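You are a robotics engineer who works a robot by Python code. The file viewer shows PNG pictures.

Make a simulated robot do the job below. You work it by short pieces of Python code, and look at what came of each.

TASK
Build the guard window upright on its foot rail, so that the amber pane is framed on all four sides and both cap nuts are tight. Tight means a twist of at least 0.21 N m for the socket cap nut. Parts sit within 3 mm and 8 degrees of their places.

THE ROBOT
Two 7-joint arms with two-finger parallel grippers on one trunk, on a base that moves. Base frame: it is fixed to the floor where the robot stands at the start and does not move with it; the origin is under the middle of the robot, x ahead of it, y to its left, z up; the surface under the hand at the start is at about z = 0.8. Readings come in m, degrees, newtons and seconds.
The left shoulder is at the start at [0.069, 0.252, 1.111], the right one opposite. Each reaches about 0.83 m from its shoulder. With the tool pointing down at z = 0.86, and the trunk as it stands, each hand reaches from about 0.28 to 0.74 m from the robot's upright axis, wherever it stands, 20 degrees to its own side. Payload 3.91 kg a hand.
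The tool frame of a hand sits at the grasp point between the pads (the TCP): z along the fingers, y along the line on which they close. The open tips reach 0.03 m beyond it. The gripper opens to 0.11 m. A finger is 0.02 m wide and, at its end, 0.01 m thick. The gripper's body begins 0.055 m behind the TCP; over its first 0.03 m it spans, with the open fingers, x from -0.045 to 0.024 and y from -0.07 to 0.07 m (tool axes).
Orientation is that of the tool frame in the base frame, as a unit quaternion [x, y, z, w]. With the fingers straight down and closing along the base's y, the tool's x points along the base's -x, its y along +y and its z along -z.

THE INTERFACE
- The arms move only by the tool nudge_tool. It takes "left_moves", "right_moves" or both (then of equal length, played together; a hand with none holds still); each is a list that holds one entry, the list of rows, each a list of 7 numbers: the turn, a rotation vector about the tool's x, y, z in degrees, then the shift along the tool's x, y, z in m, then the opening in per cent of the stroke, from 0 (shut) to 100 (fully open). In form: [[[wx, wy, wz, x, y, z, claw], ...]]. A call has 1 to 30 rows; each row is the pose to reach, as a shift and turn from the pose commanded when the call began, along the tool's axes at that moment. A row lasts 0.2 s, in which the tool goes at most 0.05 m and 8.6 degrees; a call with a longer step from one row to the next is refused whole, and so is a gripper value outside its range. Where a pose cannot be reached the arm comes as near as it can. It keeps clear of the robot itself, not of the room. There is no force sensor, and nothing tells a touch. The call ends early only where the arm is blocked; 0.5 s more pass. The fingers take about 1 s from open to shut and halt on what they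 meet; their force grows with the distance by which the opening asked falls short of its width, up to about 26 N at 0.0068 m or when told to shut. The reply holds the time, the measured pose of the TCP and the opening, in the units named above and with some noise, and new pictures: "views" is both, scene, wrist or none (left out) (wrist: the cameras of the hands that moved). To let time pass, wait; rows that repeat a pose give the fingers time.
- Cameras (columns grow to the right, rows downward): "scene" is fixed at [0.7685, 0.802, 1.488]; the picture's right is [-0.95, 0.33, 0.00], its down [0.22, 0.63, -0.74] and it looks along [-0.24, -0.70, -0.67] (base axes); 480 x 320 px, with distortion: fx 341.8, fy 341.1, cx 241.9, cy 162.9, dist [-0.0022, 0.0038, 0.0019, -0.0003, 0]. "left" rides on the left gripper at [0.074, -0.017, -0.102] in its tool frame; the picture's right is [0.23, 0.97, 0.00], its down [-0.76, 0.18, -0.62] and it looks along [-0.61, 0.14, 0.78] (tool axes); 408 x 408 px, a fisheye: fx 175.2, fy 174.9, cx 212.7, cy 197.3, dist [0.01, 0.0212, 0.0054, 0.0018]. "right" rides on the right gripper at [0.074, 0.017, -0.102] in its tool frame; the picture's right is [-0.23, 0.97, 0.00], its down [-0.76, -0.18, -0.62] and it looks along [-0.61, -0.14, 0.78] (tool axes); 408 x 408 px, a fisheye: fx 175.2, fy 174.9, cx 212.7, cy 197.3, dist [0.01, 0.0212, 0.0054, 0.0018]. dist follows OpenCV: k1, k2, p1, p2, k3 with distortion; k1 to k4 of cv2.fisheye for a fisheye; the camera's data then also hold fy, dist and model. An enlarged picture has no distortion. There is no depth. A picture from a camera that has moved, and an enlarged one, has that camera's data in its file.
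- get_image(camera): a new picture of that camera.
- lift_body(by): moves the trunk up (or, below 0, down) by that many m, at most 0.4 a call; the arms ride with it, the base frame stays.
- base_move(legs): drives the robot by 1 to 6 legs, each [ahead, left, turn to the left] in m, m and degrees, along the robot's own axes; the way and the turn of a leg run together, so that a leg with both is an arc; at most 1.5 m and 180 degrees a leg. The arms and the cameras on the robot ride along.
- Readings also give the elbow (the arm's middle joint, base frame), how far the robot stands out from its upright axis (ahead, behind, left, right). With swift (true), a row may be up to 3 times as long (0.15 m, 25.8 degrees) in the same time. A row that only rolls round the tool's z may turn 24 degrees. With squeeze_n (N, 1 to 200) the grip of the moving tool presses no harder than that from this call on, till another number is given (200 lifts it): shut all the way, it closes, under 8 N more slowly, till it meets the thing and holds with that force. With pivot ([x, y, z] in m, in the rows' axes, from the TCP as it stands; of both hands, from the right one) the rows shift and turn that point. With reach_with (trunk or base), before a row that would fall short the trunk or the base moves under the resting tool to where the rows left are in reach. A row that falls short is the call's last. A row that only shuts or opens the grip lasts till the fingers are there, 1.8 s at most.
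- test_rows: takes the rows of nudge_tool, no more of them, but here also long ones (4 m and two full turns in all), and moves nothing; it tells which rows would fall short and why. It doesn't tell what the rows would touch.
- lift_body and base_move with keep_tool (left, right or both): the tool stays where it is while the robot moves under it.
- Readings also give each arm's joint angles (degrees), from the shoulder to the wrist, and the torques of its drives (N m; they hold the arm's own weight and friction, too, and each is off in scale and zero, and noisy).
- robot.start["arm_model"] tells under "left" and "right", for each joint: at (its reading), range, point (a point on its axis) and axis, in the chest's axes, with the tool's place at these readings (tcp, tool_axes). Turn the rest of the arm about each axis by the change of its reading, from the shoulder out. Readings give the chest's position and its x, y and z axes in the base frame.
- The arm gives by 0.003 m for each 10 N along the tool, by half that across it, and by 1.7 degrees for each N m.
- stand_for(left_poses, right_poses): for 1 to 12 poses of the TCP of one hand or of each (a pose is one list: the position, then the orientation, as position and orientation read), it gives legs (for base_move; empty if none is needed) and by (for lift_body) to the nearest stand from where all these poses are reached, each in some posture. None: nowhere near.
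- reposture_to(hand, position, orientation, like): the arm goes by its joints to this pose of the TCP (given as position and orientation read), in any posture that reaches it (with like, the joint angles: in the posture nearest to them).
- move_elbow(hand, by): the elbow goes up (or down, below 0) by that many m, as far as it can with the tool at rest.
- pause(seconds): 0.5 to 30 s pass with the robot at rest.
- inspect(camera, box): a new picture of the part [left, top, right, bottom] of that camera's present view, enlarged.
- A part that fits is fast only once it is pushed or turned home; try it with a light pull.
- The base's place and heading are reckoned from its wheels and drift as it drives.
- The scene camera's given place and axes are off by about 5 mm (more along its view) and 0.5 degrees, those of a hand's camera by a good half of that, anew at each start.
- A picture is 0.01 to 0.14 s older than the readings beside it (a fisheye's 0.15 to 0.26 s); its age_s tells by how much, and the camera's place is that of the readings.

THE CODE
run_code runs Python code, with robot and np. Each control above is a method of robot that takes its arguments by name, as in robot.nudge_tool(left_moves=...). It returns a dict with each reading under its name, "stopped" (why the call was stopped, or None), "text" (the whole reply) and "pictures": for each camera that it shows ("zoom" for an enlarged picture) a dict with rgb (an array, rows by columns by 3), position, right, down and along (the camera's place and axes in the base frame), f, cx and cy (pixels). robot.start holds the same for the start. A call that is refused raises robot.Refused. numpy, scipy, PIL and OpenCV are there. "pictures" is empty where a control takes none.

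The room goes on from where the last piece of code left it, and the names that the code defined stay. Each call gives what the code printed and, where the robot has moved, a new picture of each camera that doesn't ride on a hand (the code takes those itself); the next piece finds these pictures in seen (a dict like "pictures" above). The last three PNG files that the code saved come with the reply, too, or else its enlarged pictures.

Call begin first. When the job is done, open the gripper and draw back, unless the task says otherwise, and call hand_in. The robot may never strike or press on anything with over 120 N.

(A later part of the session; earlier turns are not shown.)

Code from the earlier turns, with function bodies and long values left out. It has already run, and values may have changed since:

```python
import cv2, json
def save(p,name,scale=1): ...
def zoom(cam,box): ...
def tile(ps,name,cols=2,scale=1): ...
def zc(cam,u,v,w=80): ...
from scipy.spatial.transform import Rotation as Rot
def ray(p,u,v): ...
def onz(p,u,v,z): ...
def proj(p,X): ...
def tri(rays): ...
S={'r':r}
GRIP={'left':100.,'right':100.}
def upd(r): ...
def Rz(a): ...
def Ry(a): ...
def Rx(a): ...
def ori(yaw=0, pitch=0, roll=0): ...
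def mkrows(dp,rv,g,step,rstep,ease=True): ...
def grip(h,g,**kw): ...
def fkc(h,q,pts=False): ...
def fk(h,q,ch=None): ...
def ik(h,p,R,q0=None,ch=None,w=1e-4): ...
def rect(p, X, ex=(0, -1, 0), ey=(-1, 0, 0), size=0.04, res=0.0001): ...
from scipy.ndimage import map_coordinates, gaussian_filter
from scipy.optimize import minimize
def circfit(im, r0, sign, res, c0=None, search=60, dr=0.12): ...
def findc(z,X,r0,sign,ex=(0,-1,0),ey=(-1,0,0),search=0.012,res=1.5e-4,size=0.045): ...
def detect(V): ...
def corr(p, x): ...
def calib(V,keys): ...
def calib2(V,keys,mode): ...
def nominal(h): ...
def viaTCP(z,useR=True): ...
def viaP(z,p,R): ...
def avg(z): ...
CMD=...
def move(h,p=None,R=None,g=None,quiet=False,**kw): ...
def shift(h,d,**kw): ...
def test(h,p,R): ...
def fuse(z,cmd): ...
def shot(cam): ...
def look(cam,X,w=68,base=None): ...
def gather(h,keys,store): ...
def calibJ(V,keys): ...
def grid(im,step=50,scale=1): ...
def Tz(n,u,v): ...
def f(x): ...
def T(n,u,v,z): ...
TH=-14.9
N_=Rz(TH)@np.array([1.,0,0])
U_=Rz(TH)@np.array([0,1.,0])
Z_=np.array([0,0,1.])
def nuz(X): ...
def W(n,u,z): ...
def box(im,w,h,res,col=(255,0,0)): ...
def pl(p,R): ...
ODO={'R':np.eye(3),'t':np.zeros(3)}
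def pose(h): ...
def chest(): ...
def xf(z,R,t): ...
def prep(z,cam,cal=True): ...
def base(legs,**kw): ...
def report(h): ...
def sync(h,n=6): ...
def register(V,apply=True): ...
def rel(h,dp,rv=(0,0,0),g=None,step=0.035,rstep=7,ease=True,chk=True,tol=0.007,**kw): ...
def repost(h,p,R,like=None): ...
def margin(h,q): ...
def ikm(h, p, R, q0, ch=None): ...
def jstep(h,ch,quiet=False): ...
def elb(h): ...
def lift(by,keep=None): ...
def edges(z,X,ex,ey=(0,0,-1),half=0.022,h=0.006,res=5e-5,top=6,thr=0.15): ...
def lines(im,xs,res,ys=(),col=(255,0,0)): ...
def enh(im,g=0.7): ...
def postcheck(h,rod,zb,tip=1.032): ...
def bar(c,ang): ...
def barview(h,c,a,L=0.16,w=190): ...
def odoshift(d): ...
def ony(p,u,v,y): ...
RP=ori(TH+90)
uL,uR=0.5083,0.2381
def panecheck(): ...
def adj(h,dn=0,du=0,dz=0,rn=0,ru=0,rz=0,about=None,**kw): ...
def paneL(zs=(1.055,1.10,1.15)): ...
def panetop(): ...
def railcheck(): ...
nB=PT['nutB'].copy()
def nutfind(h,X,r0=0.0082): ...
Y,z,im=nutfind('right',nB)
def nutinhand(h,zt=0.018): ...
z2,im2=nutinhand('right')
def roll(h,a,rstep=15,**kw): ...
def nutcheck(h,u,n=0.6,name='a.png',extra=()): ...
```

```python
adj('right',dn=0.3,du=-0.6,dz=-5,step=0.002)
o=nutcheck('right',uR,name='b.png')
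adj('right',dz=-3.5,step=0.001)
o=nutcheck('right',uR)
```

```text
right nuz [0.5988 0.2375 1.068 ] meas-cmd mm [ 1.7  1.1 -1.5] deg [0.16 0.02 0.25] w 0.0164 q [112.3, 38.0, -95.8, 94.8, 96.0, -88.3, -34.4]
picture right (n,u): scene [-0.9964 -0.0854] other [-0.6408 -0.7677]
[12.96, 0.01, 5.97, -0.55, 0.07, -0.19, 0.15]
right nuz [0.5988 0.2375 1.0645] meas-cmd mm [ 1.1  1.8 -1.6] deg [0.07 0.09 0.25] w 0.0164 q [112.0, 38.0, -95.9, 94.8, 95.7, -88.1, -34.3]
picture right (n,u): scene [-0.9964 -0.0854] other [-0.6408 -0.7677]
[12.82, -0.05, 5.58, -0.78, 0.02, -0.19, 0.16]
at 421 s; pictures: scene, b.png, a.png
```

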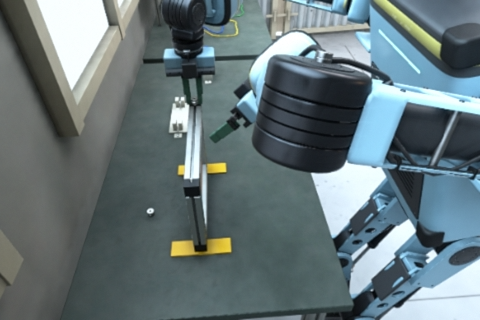

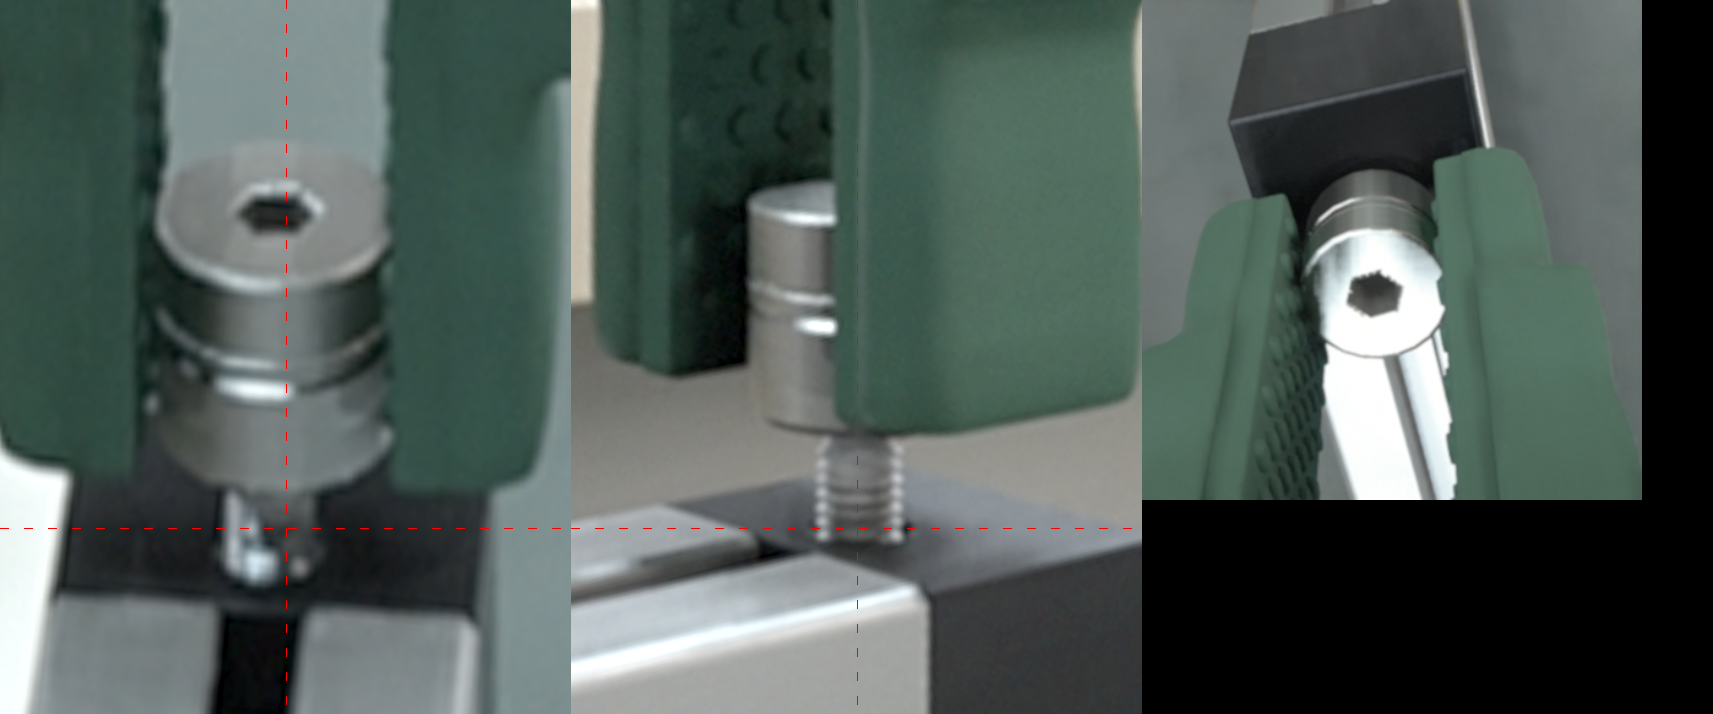

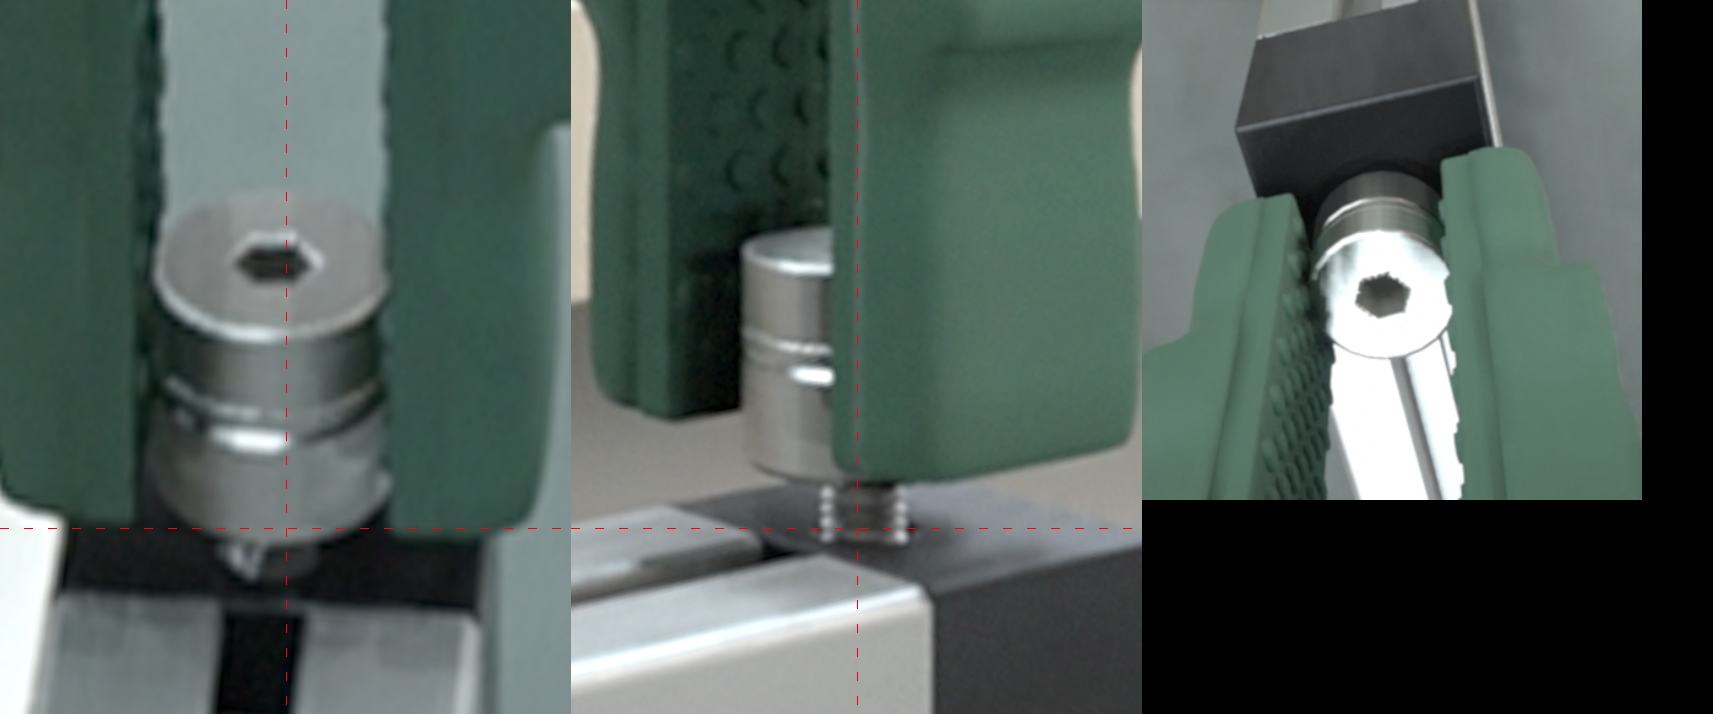

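```python
adj('right',dz=-2,step=0.001)
o=nutcheck('right',uR,name='b.png')
adj('right',dz=-1.5,step=0.001)
o=nutcheck('right',uR)
```

```text
right nuz [0.5988 0.2375 1.0625] meas-cmd mm [1.1 1.7 0.3] deg [0.16 0.02 0.25] w 0.0164 q [111.9, 38.1, -95.8, 94.7, 95.7, -88.0, -34.5]
picture right (n,u): scene [-0.9964 -0.0854] other [-0.6409 -0.7676]
[11.36, 0.16, 4.12, -0.71, -0.05, -0.47, 0.13]
right nuz [0.5988 0.2375 1.061 ] meas-cmd mm [1.1 1.8 1.8] deg [0.07 0.09 0.25] w 0.0164 q [111.9, 38.0, -95.8, 94.7, 95.6, -88.1, -34.4]
picture right (n,u): scene [-0.9964 -0.0854] other [-0.6406 -0.7679]
[9.91, -0.3, 3.6, 0.01, 0.0, 0.11, 0.14]
at 424 s; pictures: scene, b.png, a.png
```

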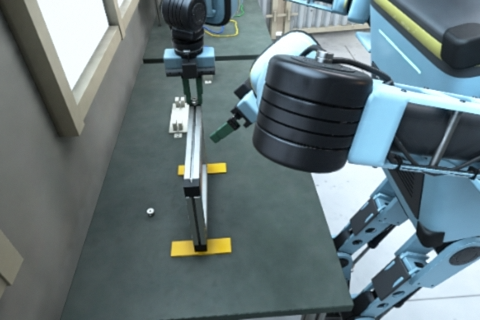

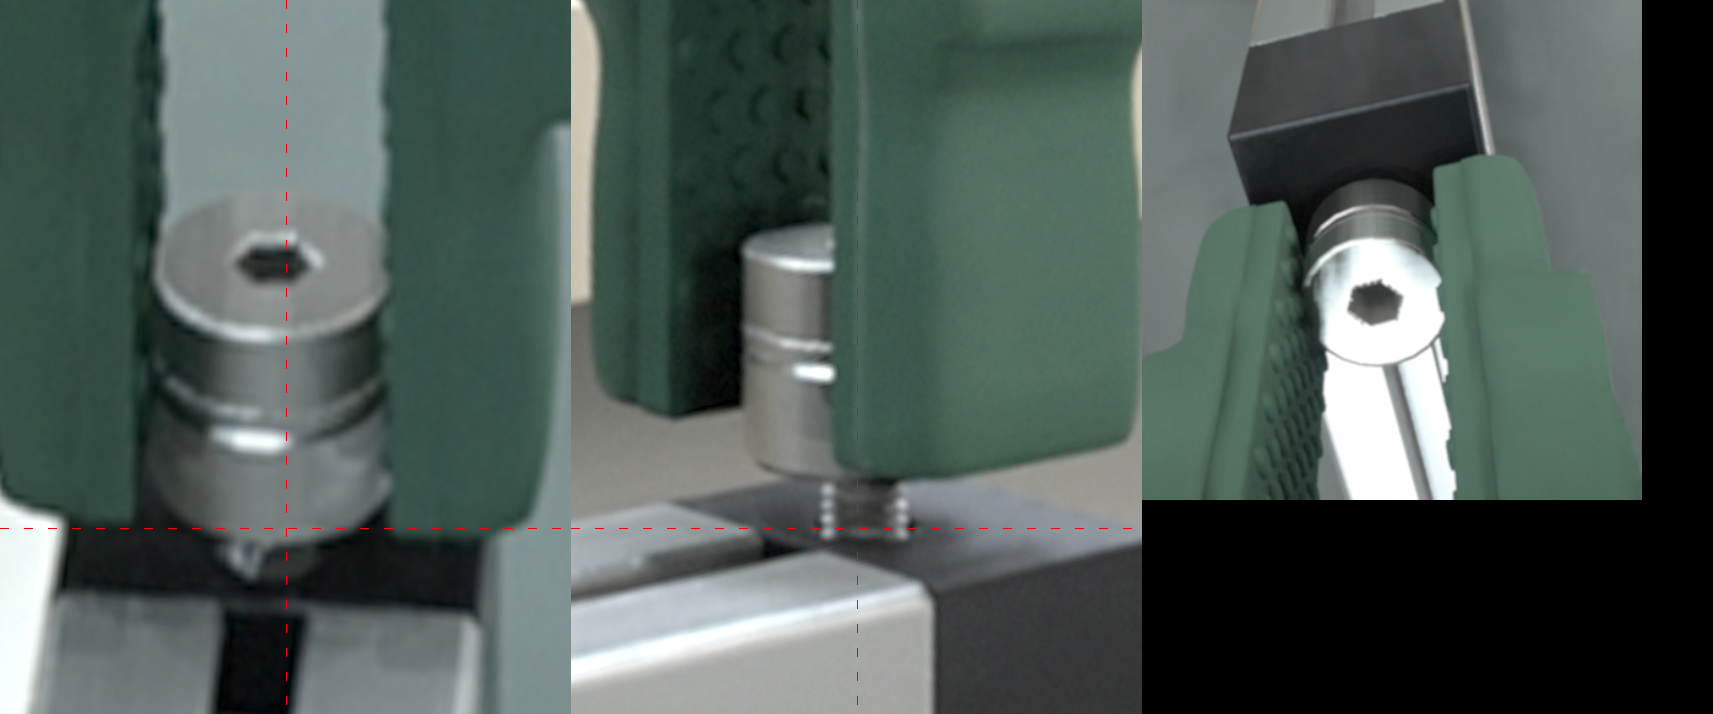

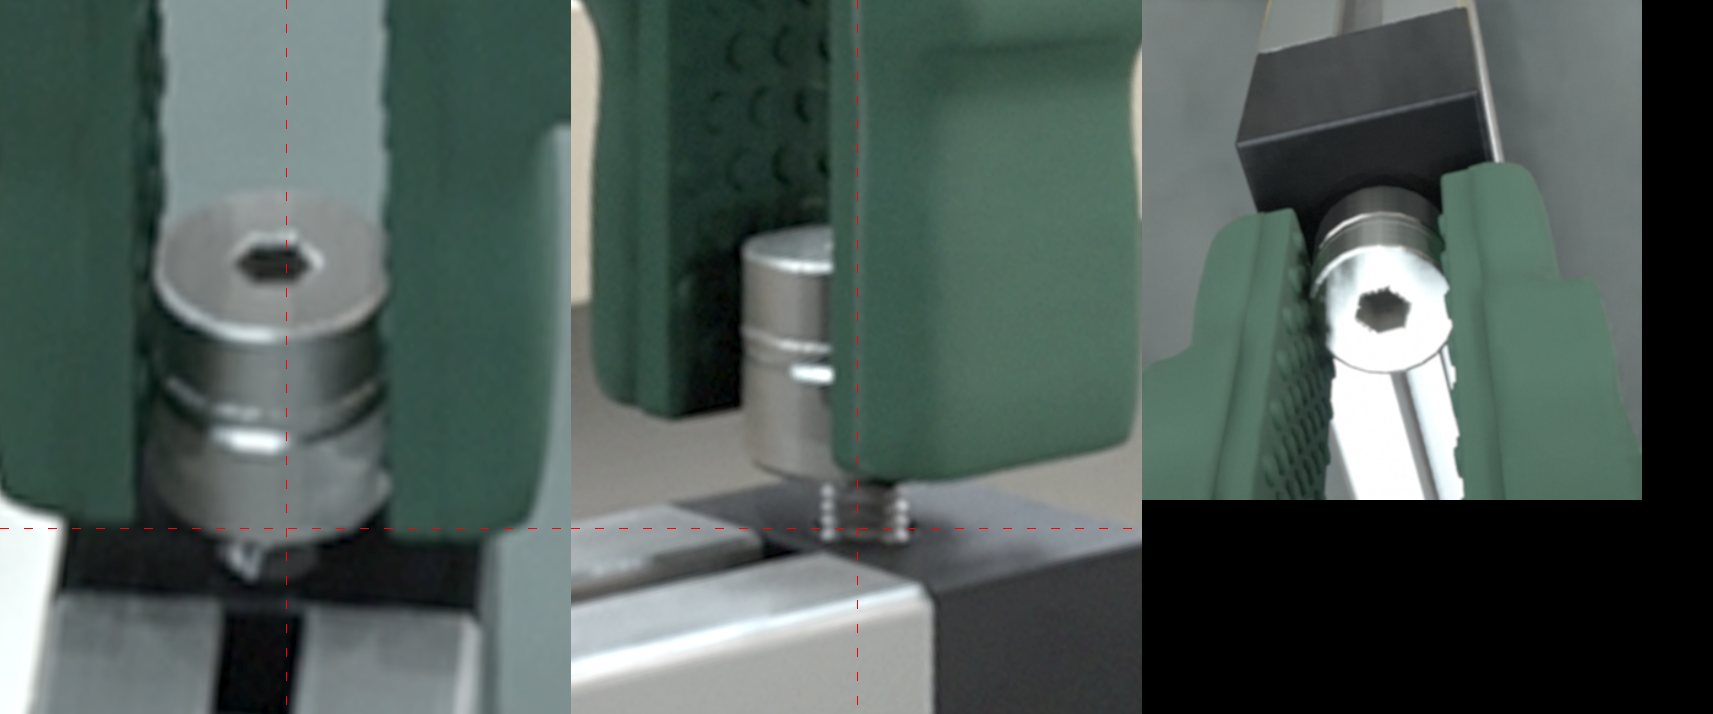

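```python
def turn(h,ang,dz=0.,ecc=(0,0),rstep=12,chk=True):
    n=max(1,int(np.ceil(abs(ang)/rstep)));e=np.array([ecc[0],ecc[1],0.]);rows=[]
    assert n<=30
    for k in range(1,n+1):
        a=ang*k/n;t=e-Rz(a)@e+[0,0,dz*k/n];rows.append([0,0,float(a),float(t[0]),float(t[1]),float(t[2]),GRIP[h]])
    if chk:
        tx=robot.test_rows(**{h+'_moves':[rows]})['text']
        if 'every row' not in tx: raise RuntimeError('not moved: '+tx)
    r=upd(robot.nudge_tool(**{h+'_moves':[rows]}))
    p0,R0=CMD[h];CMD[h]=(p0+R0@t,R0@Rz(ang))
    if r.get('stopped') or 'short' in r['text'] or 'out of reach' in r['text']:
        print(r['text']);CMD[h]=pose(h);raise RuntimeError('stopped')
    p1,R1=pose(h);lag=Rot.from_matrix(CMD[h][1].T@R1).as_rotvec(degrees=True)
    print('j7 %.1f'%r[h+'_joint angles'][6],'tq',r[h+'_joint torques'],'lag',np.round(lag,2),'meas-cmd',np.round(nuz(p1-CMD[h][0])*1e3,1),'w',r[h+'_gripper_width'])
    return r
adj('right',dz=1.5,step=0.001)
for k in range(4): turn('right',45,0.000125,(0.0007,0),rstep=9)
o=nutcheck('right',uR)
```

```text
right nuz [0.5988 0.2375 1.0625] meas-cmd mm [1.1 1.8 0.3] deg [0.07 0.09 0.25] w 0.0164 q [111.9, 38.0, -95.7, 94.7, 95.6, -88.1, -34.3]
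j7 10.4 tq [11.12, -0.16, 4.45, -0.24, 0.12, -0.08, 0.25] lag [-0.22 -0.06 -0.38] meas-cmd [1.1 1.7 0.3] w 0.0164
j7 55.3 tq [11.98, -0.22, 3.97, -0.89, -0.11, -0.38, 0.2] lag [-0.1   0.13 -0.3 ] meas-cmd [ 2.   0.8 -0.2] w 0.0164
j7 100.4 tq [11.02, 1.04, 4.5, -0.96, -0.23, -0.38, 0.18] lag [-0.16 -0.04  0.05] meas-cmd [ 1.9  0.7 -0.2] w 0.0164
j7 145.0 tq [10.42, -0.55, 4.19, -1.67, -0.17, -0.47, 0.23] lag [-0.05  0.25 -0.16] meas-cmd [ 1.1 -0.6  1.2] w 0.0164
picture right (n,u): scene [-0.9964 -0.0854] other [-0.6412 -0.7674]
[10.85, -0.12, 4.13, -1.03, -0.1, -0.55, 0.09]
at 431 s; pictures: scene, a.png
```

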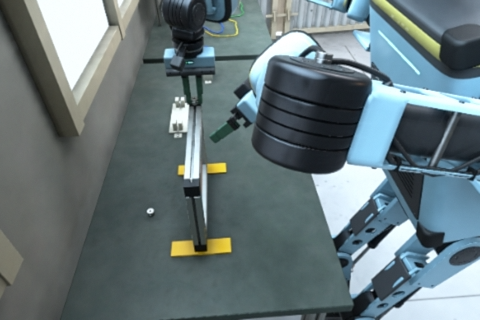

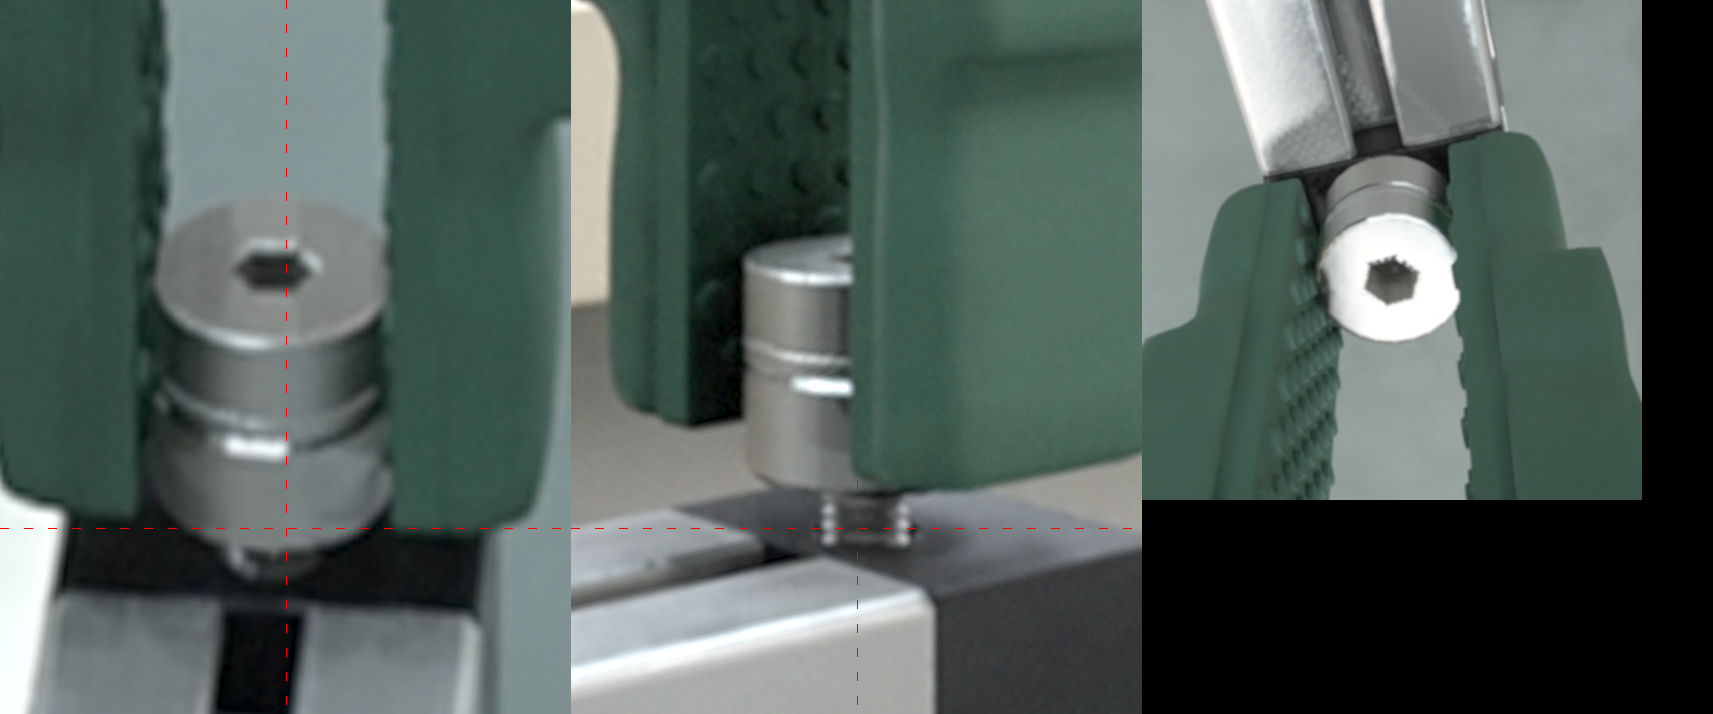

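```python
def j7(h): return S['r'][h+'_joint angles'][6]
def stroke(h,ang=300,parts=3,start=-155):
    turn(h,start-j7(h),rstep=20)
    grip(h,0)
    for k in range(parts): turn(h,ang/parts,ang/parts/360*0.001,rstep=12)
    grip(h,27)
adj('right',dz=1.7,step=0.001)
grip('right',27)
rel('right',[0.0007,0,-0.0015],step=0.002);report('right')
stroke('right');stroke('right')
o=nutcheck('right',uR)
```

```text
right nuz [0.5988 0.2361 1.0637] meas-cmd mm [ 1.2 -0.4 -0.5] deg [ 0.25 -0.05  0.25] w 0.0164 q [117.5, 37.7, -103.3, 95.1, 99.5, -83.5, 145.0]
right width 0.0303
right nuz [0.5988 0.2368 1.0652] meas-cmd mm [ 1.8 -0.3 -0.6] deg [0.32 0.04 0.41] w 0.0303 q [117.6, 37.7, -103.2, 95.1, 99.6, -83.6, 145.0]
j7 -154.2 tq [12.55, -0.47, 5.5, -0.77, 0.09, -0.27, 0.14] lag [ 0.11  0.01 -0.18] meas-cmd [ 2.1 -0.3 -0.7] w 0.0303
right width 0.0166
j7 -54.1 tq [12.46, 0.5, 5.95, -0.29, -0.03, -0.21, 0.17] lag [ 0.09 -0.24 -0.15] meas-cmd [ 2.   0.1 -0.7] w 0.0165
j7 45.5 tq [11.92, -0.2, 5.65, -0.67, 0.24, -0.16, 0.12] lag [-0.22  0.13  0.02] meas-cmd [ 1.1  0.8 -1.4] w 0.0165
j7 145.0 tq [12.56, -1.46, 5.41, -1.04, 0.2, -0.16, 0.07] lag [ 0.18  0.14 -0.25] meas-cmd [ 1.1  0.8 -1.5] w 0.0165
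right width 0.0292
j7 -154.5 tq [13.39, 0.7, 5.81, -0.12, -0.06, -0.08, 0.17] lag [ 0.14 -0.21 -0.43] meas-cmd [ 1.2  1.1 -1.9] w 0.0292
right width 0.0163
j7 -54.0 tq [12.33, -0.01, 5.88, -0.31, -0.09, -0.36, 0.16] lag [ 0.08 -0.08  0.01] meas-cmd [ 1.3  1.4 -1.6] w 0.0162
j7 45.5 tq [12.2, -0.23, 5.51, -0.72, 0.12, -0.18, 0.23] lag [-0.35 -0.1  -0.21] meas-cmd [ 1.7  1.1 -1.6] w 0.0162
j7 145.3 tq [12.68, -0.01, 5.51, -0.8, -0.07, -0.1, 0.23] lag [-0.05  0.25 -0.09] meas-cmd [ 1.4  0.7 -1.5] w 0.0162
right width 0.0303
picture right (n,u): scene [-0.9964 -0.0854] other [-0.6406 -0.7679]
[12.69, -0.72, 5.6, -0.65, 0.04, -0.13, 0.11]
at 456 s; pictures: scene, a.png
```

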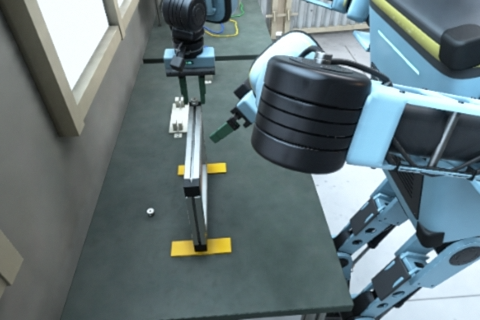

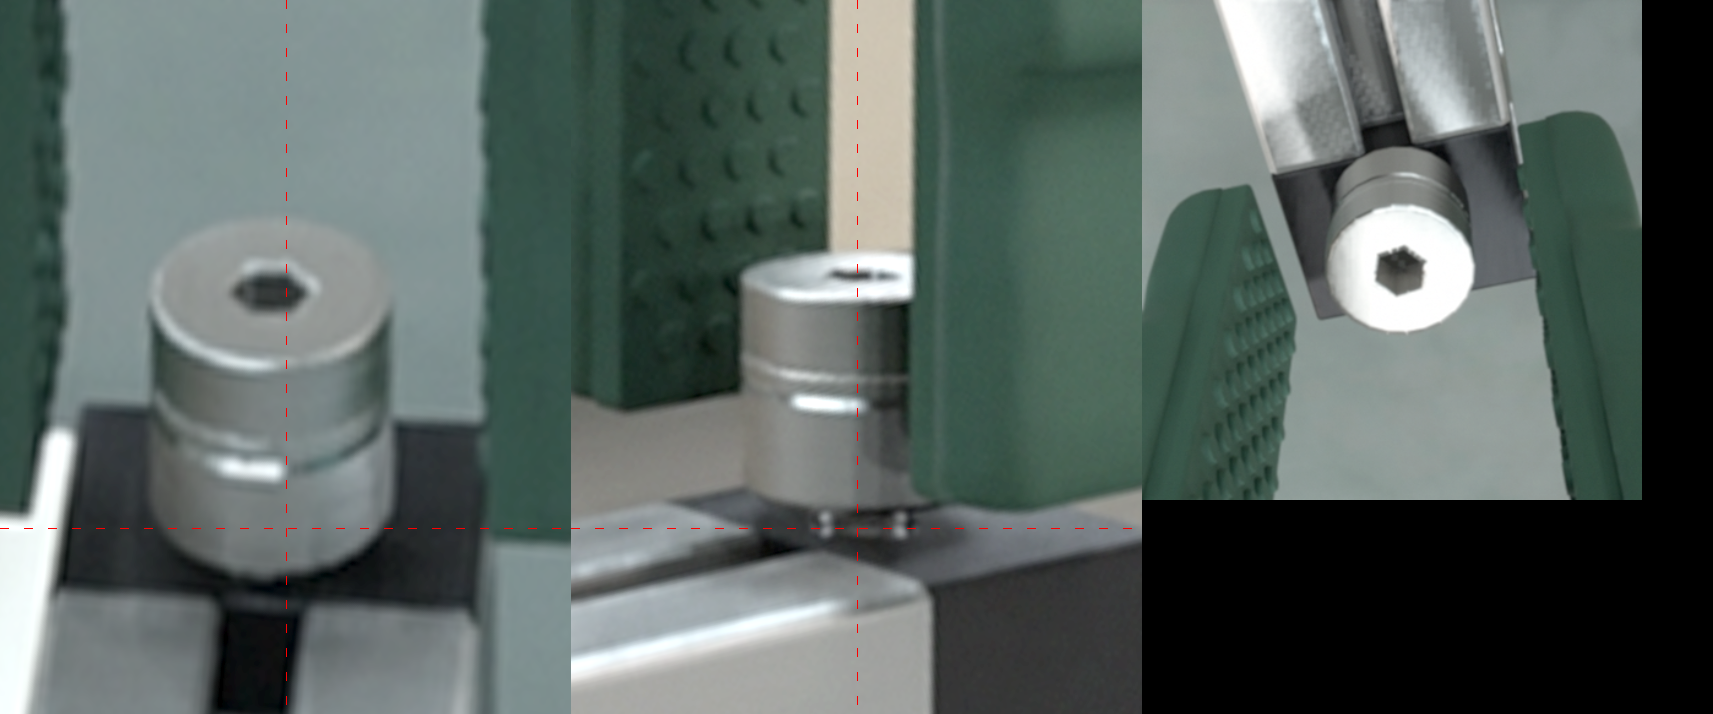

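```python
def hexang(z,X,ex,ey,sign=None,search=0.005):
    # centre of the nut's top and the angle (deg, from ex toward ey, mod 60) of a corner of the socket
    res=6e-5; im=rect(z,X,ex,ey,0.032,res); g=gaussian_filter(im.astype(float).mean(2),1.5); n=g.shape[0]
    gy,gx=np.gradient(np.sqrt(g+10))
    th=np.linspace(0,2*np.pi,120,endpoint=False)
    def ring(c,r): 
        P=[c[1]+r*np.sin(th),c[0]+r*np.cos(th)]
        return np.mean(np.minimum(np.abs(map_coordinates(gx,P,order=1)*np.cos(th)+map_coordinates(gy,P,order=1)*np.sin(th)),0.5))
    def hx(c,a,ap):
        s=0;t=np.linspace(-0.45,0.45,9)*ap
        for k in range(6):
            f=np.radians(a+30+60*k);nx,ny=np.cos(f),np.sin(f)
            P=[c[1]+ap*ny+t*nx,c[0]+ap*nx-t*ny]
            s+=np.mean(np.minimum(np.abs(map_coordinates(gx,P,order=1)*nx+map_coordinates(gy,P,order=1)*ny),0.6))
        return s/6
    k=int(search/res);best=max(((ring((x,y),0.0082/res),x,y) for x in range(n//2-k,n//2+k+1,3) for y in range(n//2-k,n//2+k+1,3)))
    c=np.array(best[1:],float)
    b=max((hx(c+[dx,dy],a,ap/res),a,ap,dx,dy) for a in range(0,60,3) for ap in(0.0026,0.0028,0.003) for dx in(-3,0,3) for dy in(-3,0,3))
    s=minimize(lambda x:-hx(x[:2],x[2],x[3])-ring(x[:2],x[4]),[c[0]+b[3],c[1]+b[4],b[1],b[2]/res,0.0082/res],method='Nelder-Mead',options=dict(initial_simplex=np.array([c[0]+b[3],c[1]+b[4],b[1],b[2]/res,0.0082/res])+np.vstack([np.zeros(5),np.eye(5)*2])))
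    cx,cy,a,ap,r=s.x; im=im.copy()
    pts=np.array([[cx+ap/np.cos(np.pi/6)*np.cos(np.radians(a+60*k)),cy+ap/np.cos(np.pi/6)*np.sin(np.radians(a+60*k))] for k in range(6)])
    cv2.polylines(im,[(pts*16).astype(np.int32)],True,(255,0,0),1,cv2.LINE_AA,4);cv2.circle(im,(int(cx*16),int(cy*16)),int(r*16),(255,0,0),1,cv2.LINE_AA,4)
    return np.asarray(X)+(cx-n/2)*res*np.array(ex)+(cy-n/2)*res*np.array(ey),a%60,ap*res*2,im
def nutang(h,u,zt,n=0.6005):
    # angle counted clockwise seen from above, in the table's axes
    upd(robot.pause(seconds=0.5)); X=W(n,u,zt); z=look(h,X)
    Y,a,af,im=hexang(z,X,-U_,-N_); print('nut',nuz(Y),'corner angle cw %.1f'%a,'across flats %.2f'%(af*1e3)); return Y,a,im
ims=[nutang('right',uR,1.0435)[2]]
for k in range(2):
    rel('right',[0,0,-0.0003],step=0.002)
    stroke('right',290,2); ims.append(nutang('right',uR,1.0427-0.0008*k)[2])
tile(ims,'b.png',3)
o=nutcheck('right',uR)
```

```text
nut [0.5996 0.2381 1.0435] corner angle cw 21.7 across flats 5.43
j7 -154.7 tq [13.12, 0.48, 5.48, -0.5, 0.01, -0.18, 0.22] lag [ 0.37 -0.18 -0.24] meas-cmd [ 1.2  1.5 -1.8] w 0.0303
right width 0.0164
j7 -9.4 tq [12.93, -0.46, 5.91, -0.55, -0.19, -0.15, 0.17] lag [-0.21 -0.1   0.03] meas-cmd [ 1.9  0.4 -1. ] w 0.0164
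j7 135.4 tq [12.47, -1.99, 5.93, -0.12, 0.16, 0.35, 0.23] lag [-0.01 -0.16  0.2 ] meas-cmd [ 1.9  0.5 -1. ] w 0.0164
right width 0.0294
nut [0.5993 0.2368 1.0427] corner angle cw 12.5 across flats 5.43
j7 -155.1 tq [12.5, -0.8, 5.84, -0.72, 0.06, -0.25, 0.14] lag [ 0.03 -0.23 -0.18] meas-cmd [ 3.2  1.  -1.1] w 0.0294
right width 0.0158
j7 -9.9 tq [13.24, -1.74, 6.65, -0.4, -0.08, 0.22, 0.18] lag [-0.05 -0.15 -0.08] meas-cmd [ 1.2  0.1 -1.7] w 0.0158
j7 134.4 tq [12.4, -0.48, 5.71, -1.03, 0.01, 0.05, 0.23] lag [ 0.1   0.4  -0.21] meas-cmd [ 1.6  0.6 -3.5] w 0.0157
right width 0.0298
nut [0.5998 0.238  1.0419] corner angle cw 59.5 across flats 5.34
picture right (n,u): scene [-0.9964 -0.0854] other [-0.641  -0.7675]
[12.59, -0.82, 5.86, -1.28, 0.07, -0.07, 0.15]
at 480 s; pictures: scene, b.png, a.png
```

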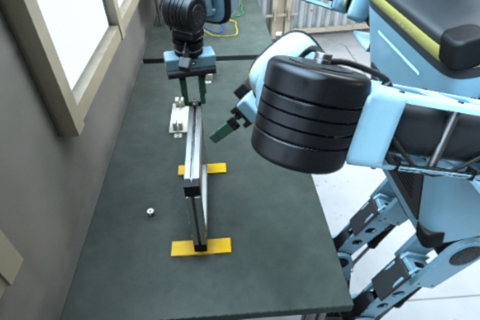

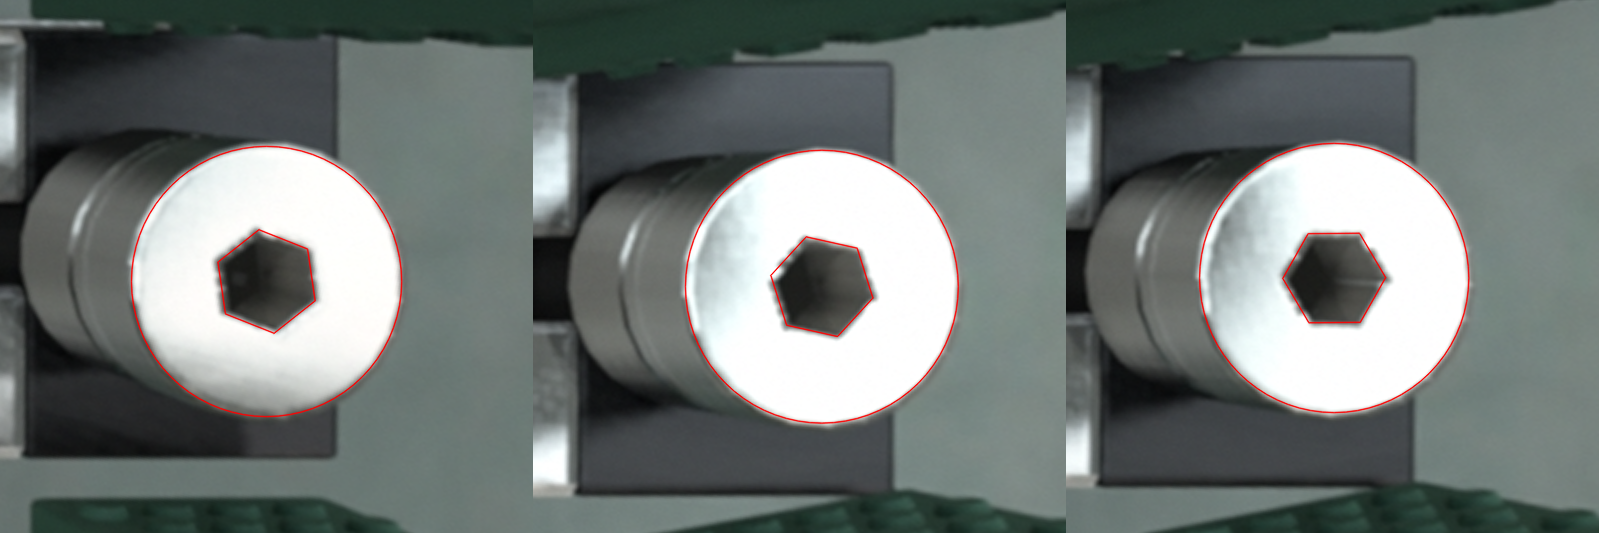

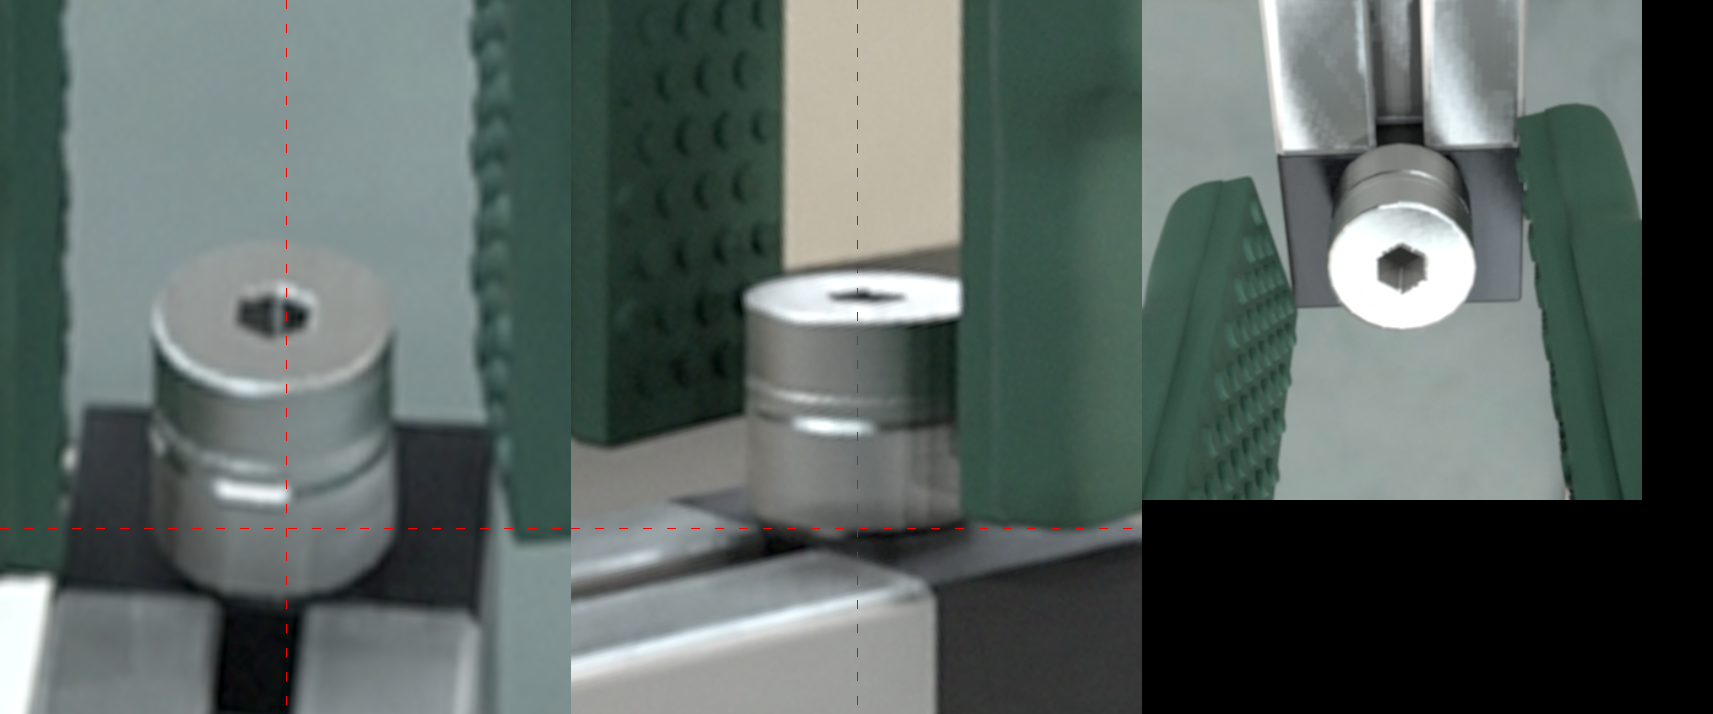

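```python
def hexintool(h,zt=0.019):
    p,R=CMD[h]; z=look(h,p+R@[0,0,zt]); p,R=z['tcp']
    Y,a,af,im=hexang(z,p+R@[0,0,zt],R[:,1],-R[:,0],search=0.003); return a,im
def snug(h,steps=7,da=40,start=-150,thr=0.34):
    turn(h,start-j7(h),rstep=20); grip(h,0); upd(robot.pause(seconds=0.5)); a0,im=hexintool(h); ims=[im];print('hex',a0)
    for k in range(steps):
        r=turn(h,da,da/360*0.001,rstep=8); t=r[h+'_joint torques'][6]
        upd(robot.pause(seconds=0.5)); a,im=hexintool(h); ims.append(im); sl=(a-a0+30)%60-30; print('   slip %.1f'%sl,'tq at rest',S['r'][h+'_joint torques'][6])
        if abs(sl)>7 or t>thr: return True,ims
    return False,ims
rel('right',[0,0,-0.001],step=0.002)
done,ims=snug('right')
if not done:
    grip('right',27); done,ims2=snug('right'); ims+=ims2
print(done); tile([cv2.resize(i,(260,260)) for i in ims],'b.png',6)
o=nutcheck('right',uR)
```

```text
j7 -149.6 tq [12.9, -0.35, 5.95, -0.3, -0.05, -0.19, 0.13] lag [-0.1  -0.12 -0.49] meas-cmd [ 1.4  0.9 -0.2] w 0.0298
right width 0.0161
hex 24.05756639657465
j7 -109.2 tq [11.68, -0.54, 4.94, -0.22, -0.08, -0.15, 0.1] lag [ 0.   -0.   -0.15] meas-cmd [ 1.2  1.4 -0.2] w 0.0161
   slip 4.6 tq at rest 0.17
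j7 -69.1 tq [12.27, -0.45, 5.41, -0.39, -0.01, -0.27, 0.17] lag [0.   0.   0.04] meas-cmd [ 2.1  0.7 -2.2] w 0.0161
   slip 3.0 tq at rest 0.09
j7 -29.4 tq [12.81, 0.29, 5.81, -0.29, 0.08, -0.21, 0.19] lag [-0.03 -0.16  0.04] meas-cmd [ 2.2  0.7 -2.2] w 0.0161
   slip 0.2 tq at rest 0.16
j7 10.4 tq [12.34, -1.26, 5.44, -0.82, 0.16, -0.38, 0.13] lag [ 0.03 -0.11 -0.43] meas-cmd [ 2.3  0.6 -2.2] w 0.0161
   slip 0.7 tq at rest 0.07
j7 50.6 tq [12.22, 0.02, 5.46, 0.04, 0.5, -0.36, 0.13] lag [ 0.02  0.23 -0.07] meas-cmd [ 2.5  0.5 -2.2] w 0.0161
   slip 2.3 tq at rest 0.24
j7 90.5 tq [12.38, 0.21, 5.84, -0.53, 0.03, -0.16, 0.15] lag [-0.05 -0.1  -0.01] meas-cmd [ 2.4  0.3 -2.2] w 0.0161
   slip -2.3 tq at rest 0.11
j7 130.2 tq [12.82, -2.24, 6.06, -0.62, 0.31, 0.16, 0.14] lag [ 0.24  0.24 -0.  ] meas-cmd [ 2.3  0.2 -2.1] w 0.0161
   slip 2.4 tq at rest 0.1
right width 0.0302
j7 -149.5 tq [13.21, -0.61, 5.73, -0.19, -0.07, -0.23, 0.1] lag [ 0.15 -0.45 -0.19] meas-cmd [ 0.2  1.8 -1.8] w 0.0302
right width 0.0164
hex 2.923203291222631
j7 -109.6 tq [12.65, -0.47, 6.01, -0.77, -0.35, 0.13, 0.18] lag [ 0.05 -0.25 -0.07] meas-cmd [ 0.2  1.8 -1.8] w 0.0164
   slip 4.4 tq at rest 0.15
j7 -69.4 tq [13.39, 2.02, 6.25, -1.38, -0.41, -0.67, 0.19] lag [ 0.19 -0.13  0.02] meas-cmd [ 0.4  2.2 -1.8] w 0.0164
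   slip 3.7 tq at rest 0.11
j7 -29.9 tq [13.27, 1.68, 6.12, -2.0, -0.63, -0.5, 0.25] lag [-0.19 -0.13 -0.23] meas-cmd [ 0.7  1.7 -2.4] w 0.0164
   slip 2.6 tq at rest 0.19
j7 10.0 tq [12.05, -0.15, 5.71, -0.65, -0.09, -0.24, 0.28] lag [-0.22 -0.06 -0.25] meas-cmd [ 2.  -0.2 -1. ] w 0.0164
   slip -14.0 tq at rest 0.13
True
picture right (n,u): scene [-0.9964 -0.0854] other [-0.642  -0.7667]
[12.93, -0.45, 5.96, -0.38, 0.02, -0.12, 0.16]
at 512 s; pictures: scene, b.png, a.png
```

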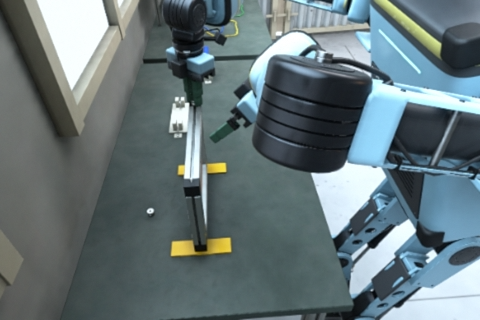

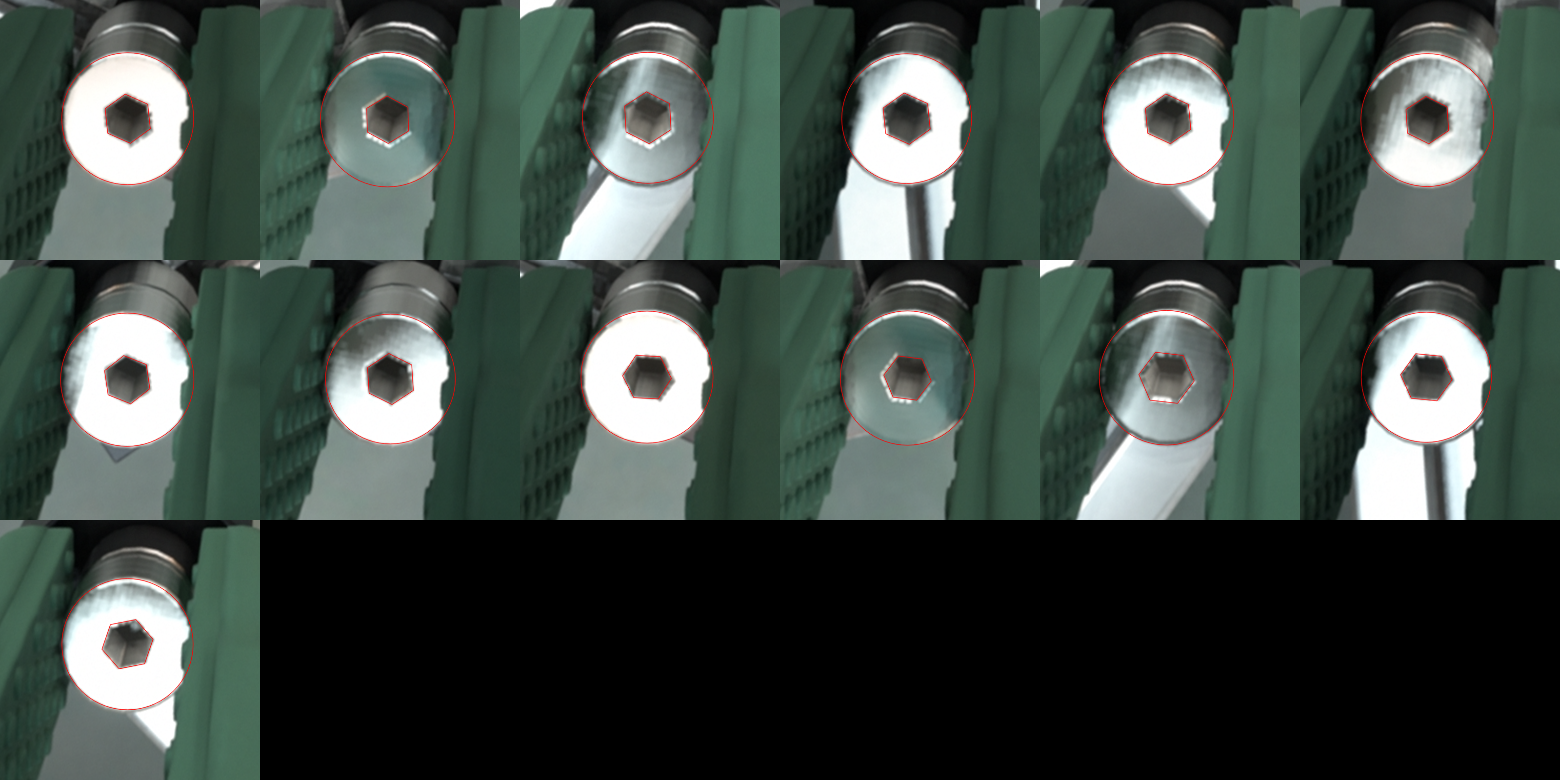

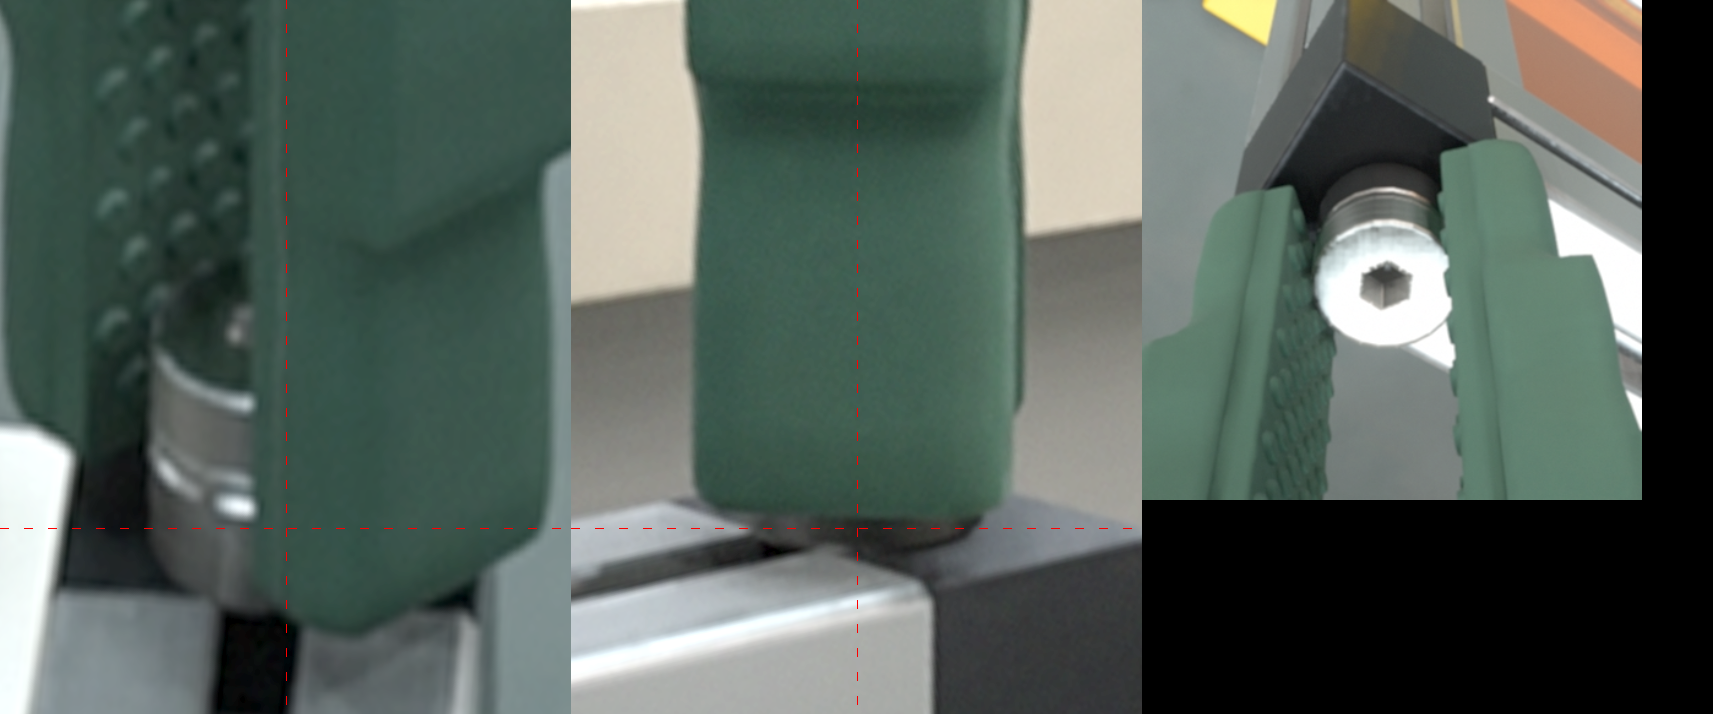

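```python
grip('right',30)
adj('right',dz=35,step=0.01)
move('right',W(0.5988,0.2368,1.10),RP)
YR,aR,im=nutang('right',uR,1.0405); save({'rgb':im},'a.png')
move('left',W(0.49,0.55,1.08),ori(TH-15,30))
move('left',W(0.47,0.72,1.10),ori(TH-10,10))
move('right',W(0.50,0.05,1.12),RP)
nA=np.array([0.8074,0.1957,0.8147]);print(nuz(nA),nuz(chest()[0]))
for tilt in(0,30,45):
  for yaw in(90,-90):
    R=Rz(TH)@Rx(-tilt)@ori(yaw); tip=np.r_[nA[:2],0.808]; p_=tip-0.028*R[:,2]
    print(tilt,yaw,nuz(p_-0.19*R[:,2]),test('left',p_,R)[:300]); print('  ',robot.stand_for(left_poses=[pl(ODO['R'].T@(p_-ODO['t']),ODO['R'].T@R)])['text'].replace('\n',' '))
```

```text
right width 0.033
right nuz [0.5988 0.2368 1.0973] meas-cmd mm [ 1.   0.6 -1.6] deg [0.26 0.02 0.25] w 0.033 q [114.8, 38.1, -94.4, 94.2, 98.1, -91.0, 9.7]
right nuz [0.5988 0.2368 1.1   ] meas-cmd mm [ 2.2  0.6 -0.8] deg [0.12 0.34 0.09] w 0.033 q [114.7, 37.8, -93.5, 93.8, 98.2, -92.1, -34.6]
nut [0.6005 0.2378 1.0405] corner angle cw 3.7 across flats 5.56
left nuz [0.49 0.55 1.08] meas-cmd mm [ 0.   1.4 -1.3] deg [ 0.09 -0.39  0.01] w 0.1102 q [128.2, 38.5, -111.3, 137.2, -113.5, 69.9, -90.1]
left nuz [0.47 0.72 1.1 ] meas-cmd mm [0.2 2.6 0.1] deg [ 0.14  0.01 -0.13] w 0.1102 q [137.2, 67.5, -115.2, 132.1, -85.5, 80.0, -127.2]
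right nuz [0.5  0.05 1.12] meas-cmd mm [ 0.4 -0.3 -1.4] deg [0.21 0.27 0.41] w 0.033 q [115.8, 72.0, -89.3, 112.3, 97.9, -99.2, -49.9]
[0.7299 0.3967 0.8147] [0.1085 0.436  1.2351]
0 90 [0.7299 0.3967 1.026 ] left hand would fall short: row 1 (row 1: the arm is stretched; short by 0.059 m and 12.0 degrees; the last pose is in reach with the trunk moved by -0.1 m; with reach_with the robot looks for a place from which the rows are in reach)
   legs: [[0.15, -0.15, 0.0]] by: 0.0
0 -90 [0.7299 0.3967 1.026 ] left hand would fall short: row 1 (row 1: joint 7 at its end (1 is at the shoulder); short by 0.208 m and 34.0 degrees; the last pose is in reach with the trunk moved by -0.1 m; with reach_with the robot looks for a place from which the rows are in reach)
   legs: [[0.15, -0.15, 0.0]] by: 0.0
30 90 [0.7299 0.5057 0.9968] left hand would fall short: row 1 (row 1: the arm is stretched; short by 0.033 m and 7.0 degrees; the last pose is in reach with the trunk moved by -0.15 m; with reach_with the robot looks for a place from which the rows are in reach)
   legs: [[0.15, -0.15, 0.0]] by: 0.0
30 -90 [0.7299 0.5057 0.9968] left hand would fall short: row 1 (row 1: joint 7 at its end (1 is at the shoulder); short by 0.215 m and 37.0 degrees; the last pose is in reach with the trunk moved by -0.15 m; with reach_with the robot looks for a place from which the rows are in reach)
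   legs: [[0.15, -0.15, 0.0]] by: 0.0
45 90 [0.7299 0.5509 0.9621] left hand would fall short: row 1 (row 1: the arm is stretched; short by 0.038 m and 8.0 degrees; the last pose is in reach with the trunk moved by -0.1 m; with reach_with the robot looks for a place from which the rows are in reach)
   legs: [[0.075, -0.15, 0.0]] by: -0.1
45 -90 [0.7299 0.5509 0.9621] left hand would fall short: row 1 (row 1: joint 7 at its end (1 is at the shoulder); short by 0.22 m and 39.0 degrees; the last pose is in reach with the trunk moved by -0.1 m; with reach_with the robot looks for a place from which the rows are in reach)
   legs: [[0.075, -0.15, 0.0]] by: -0.1
at 523 s; pictures: scene, a.png
```

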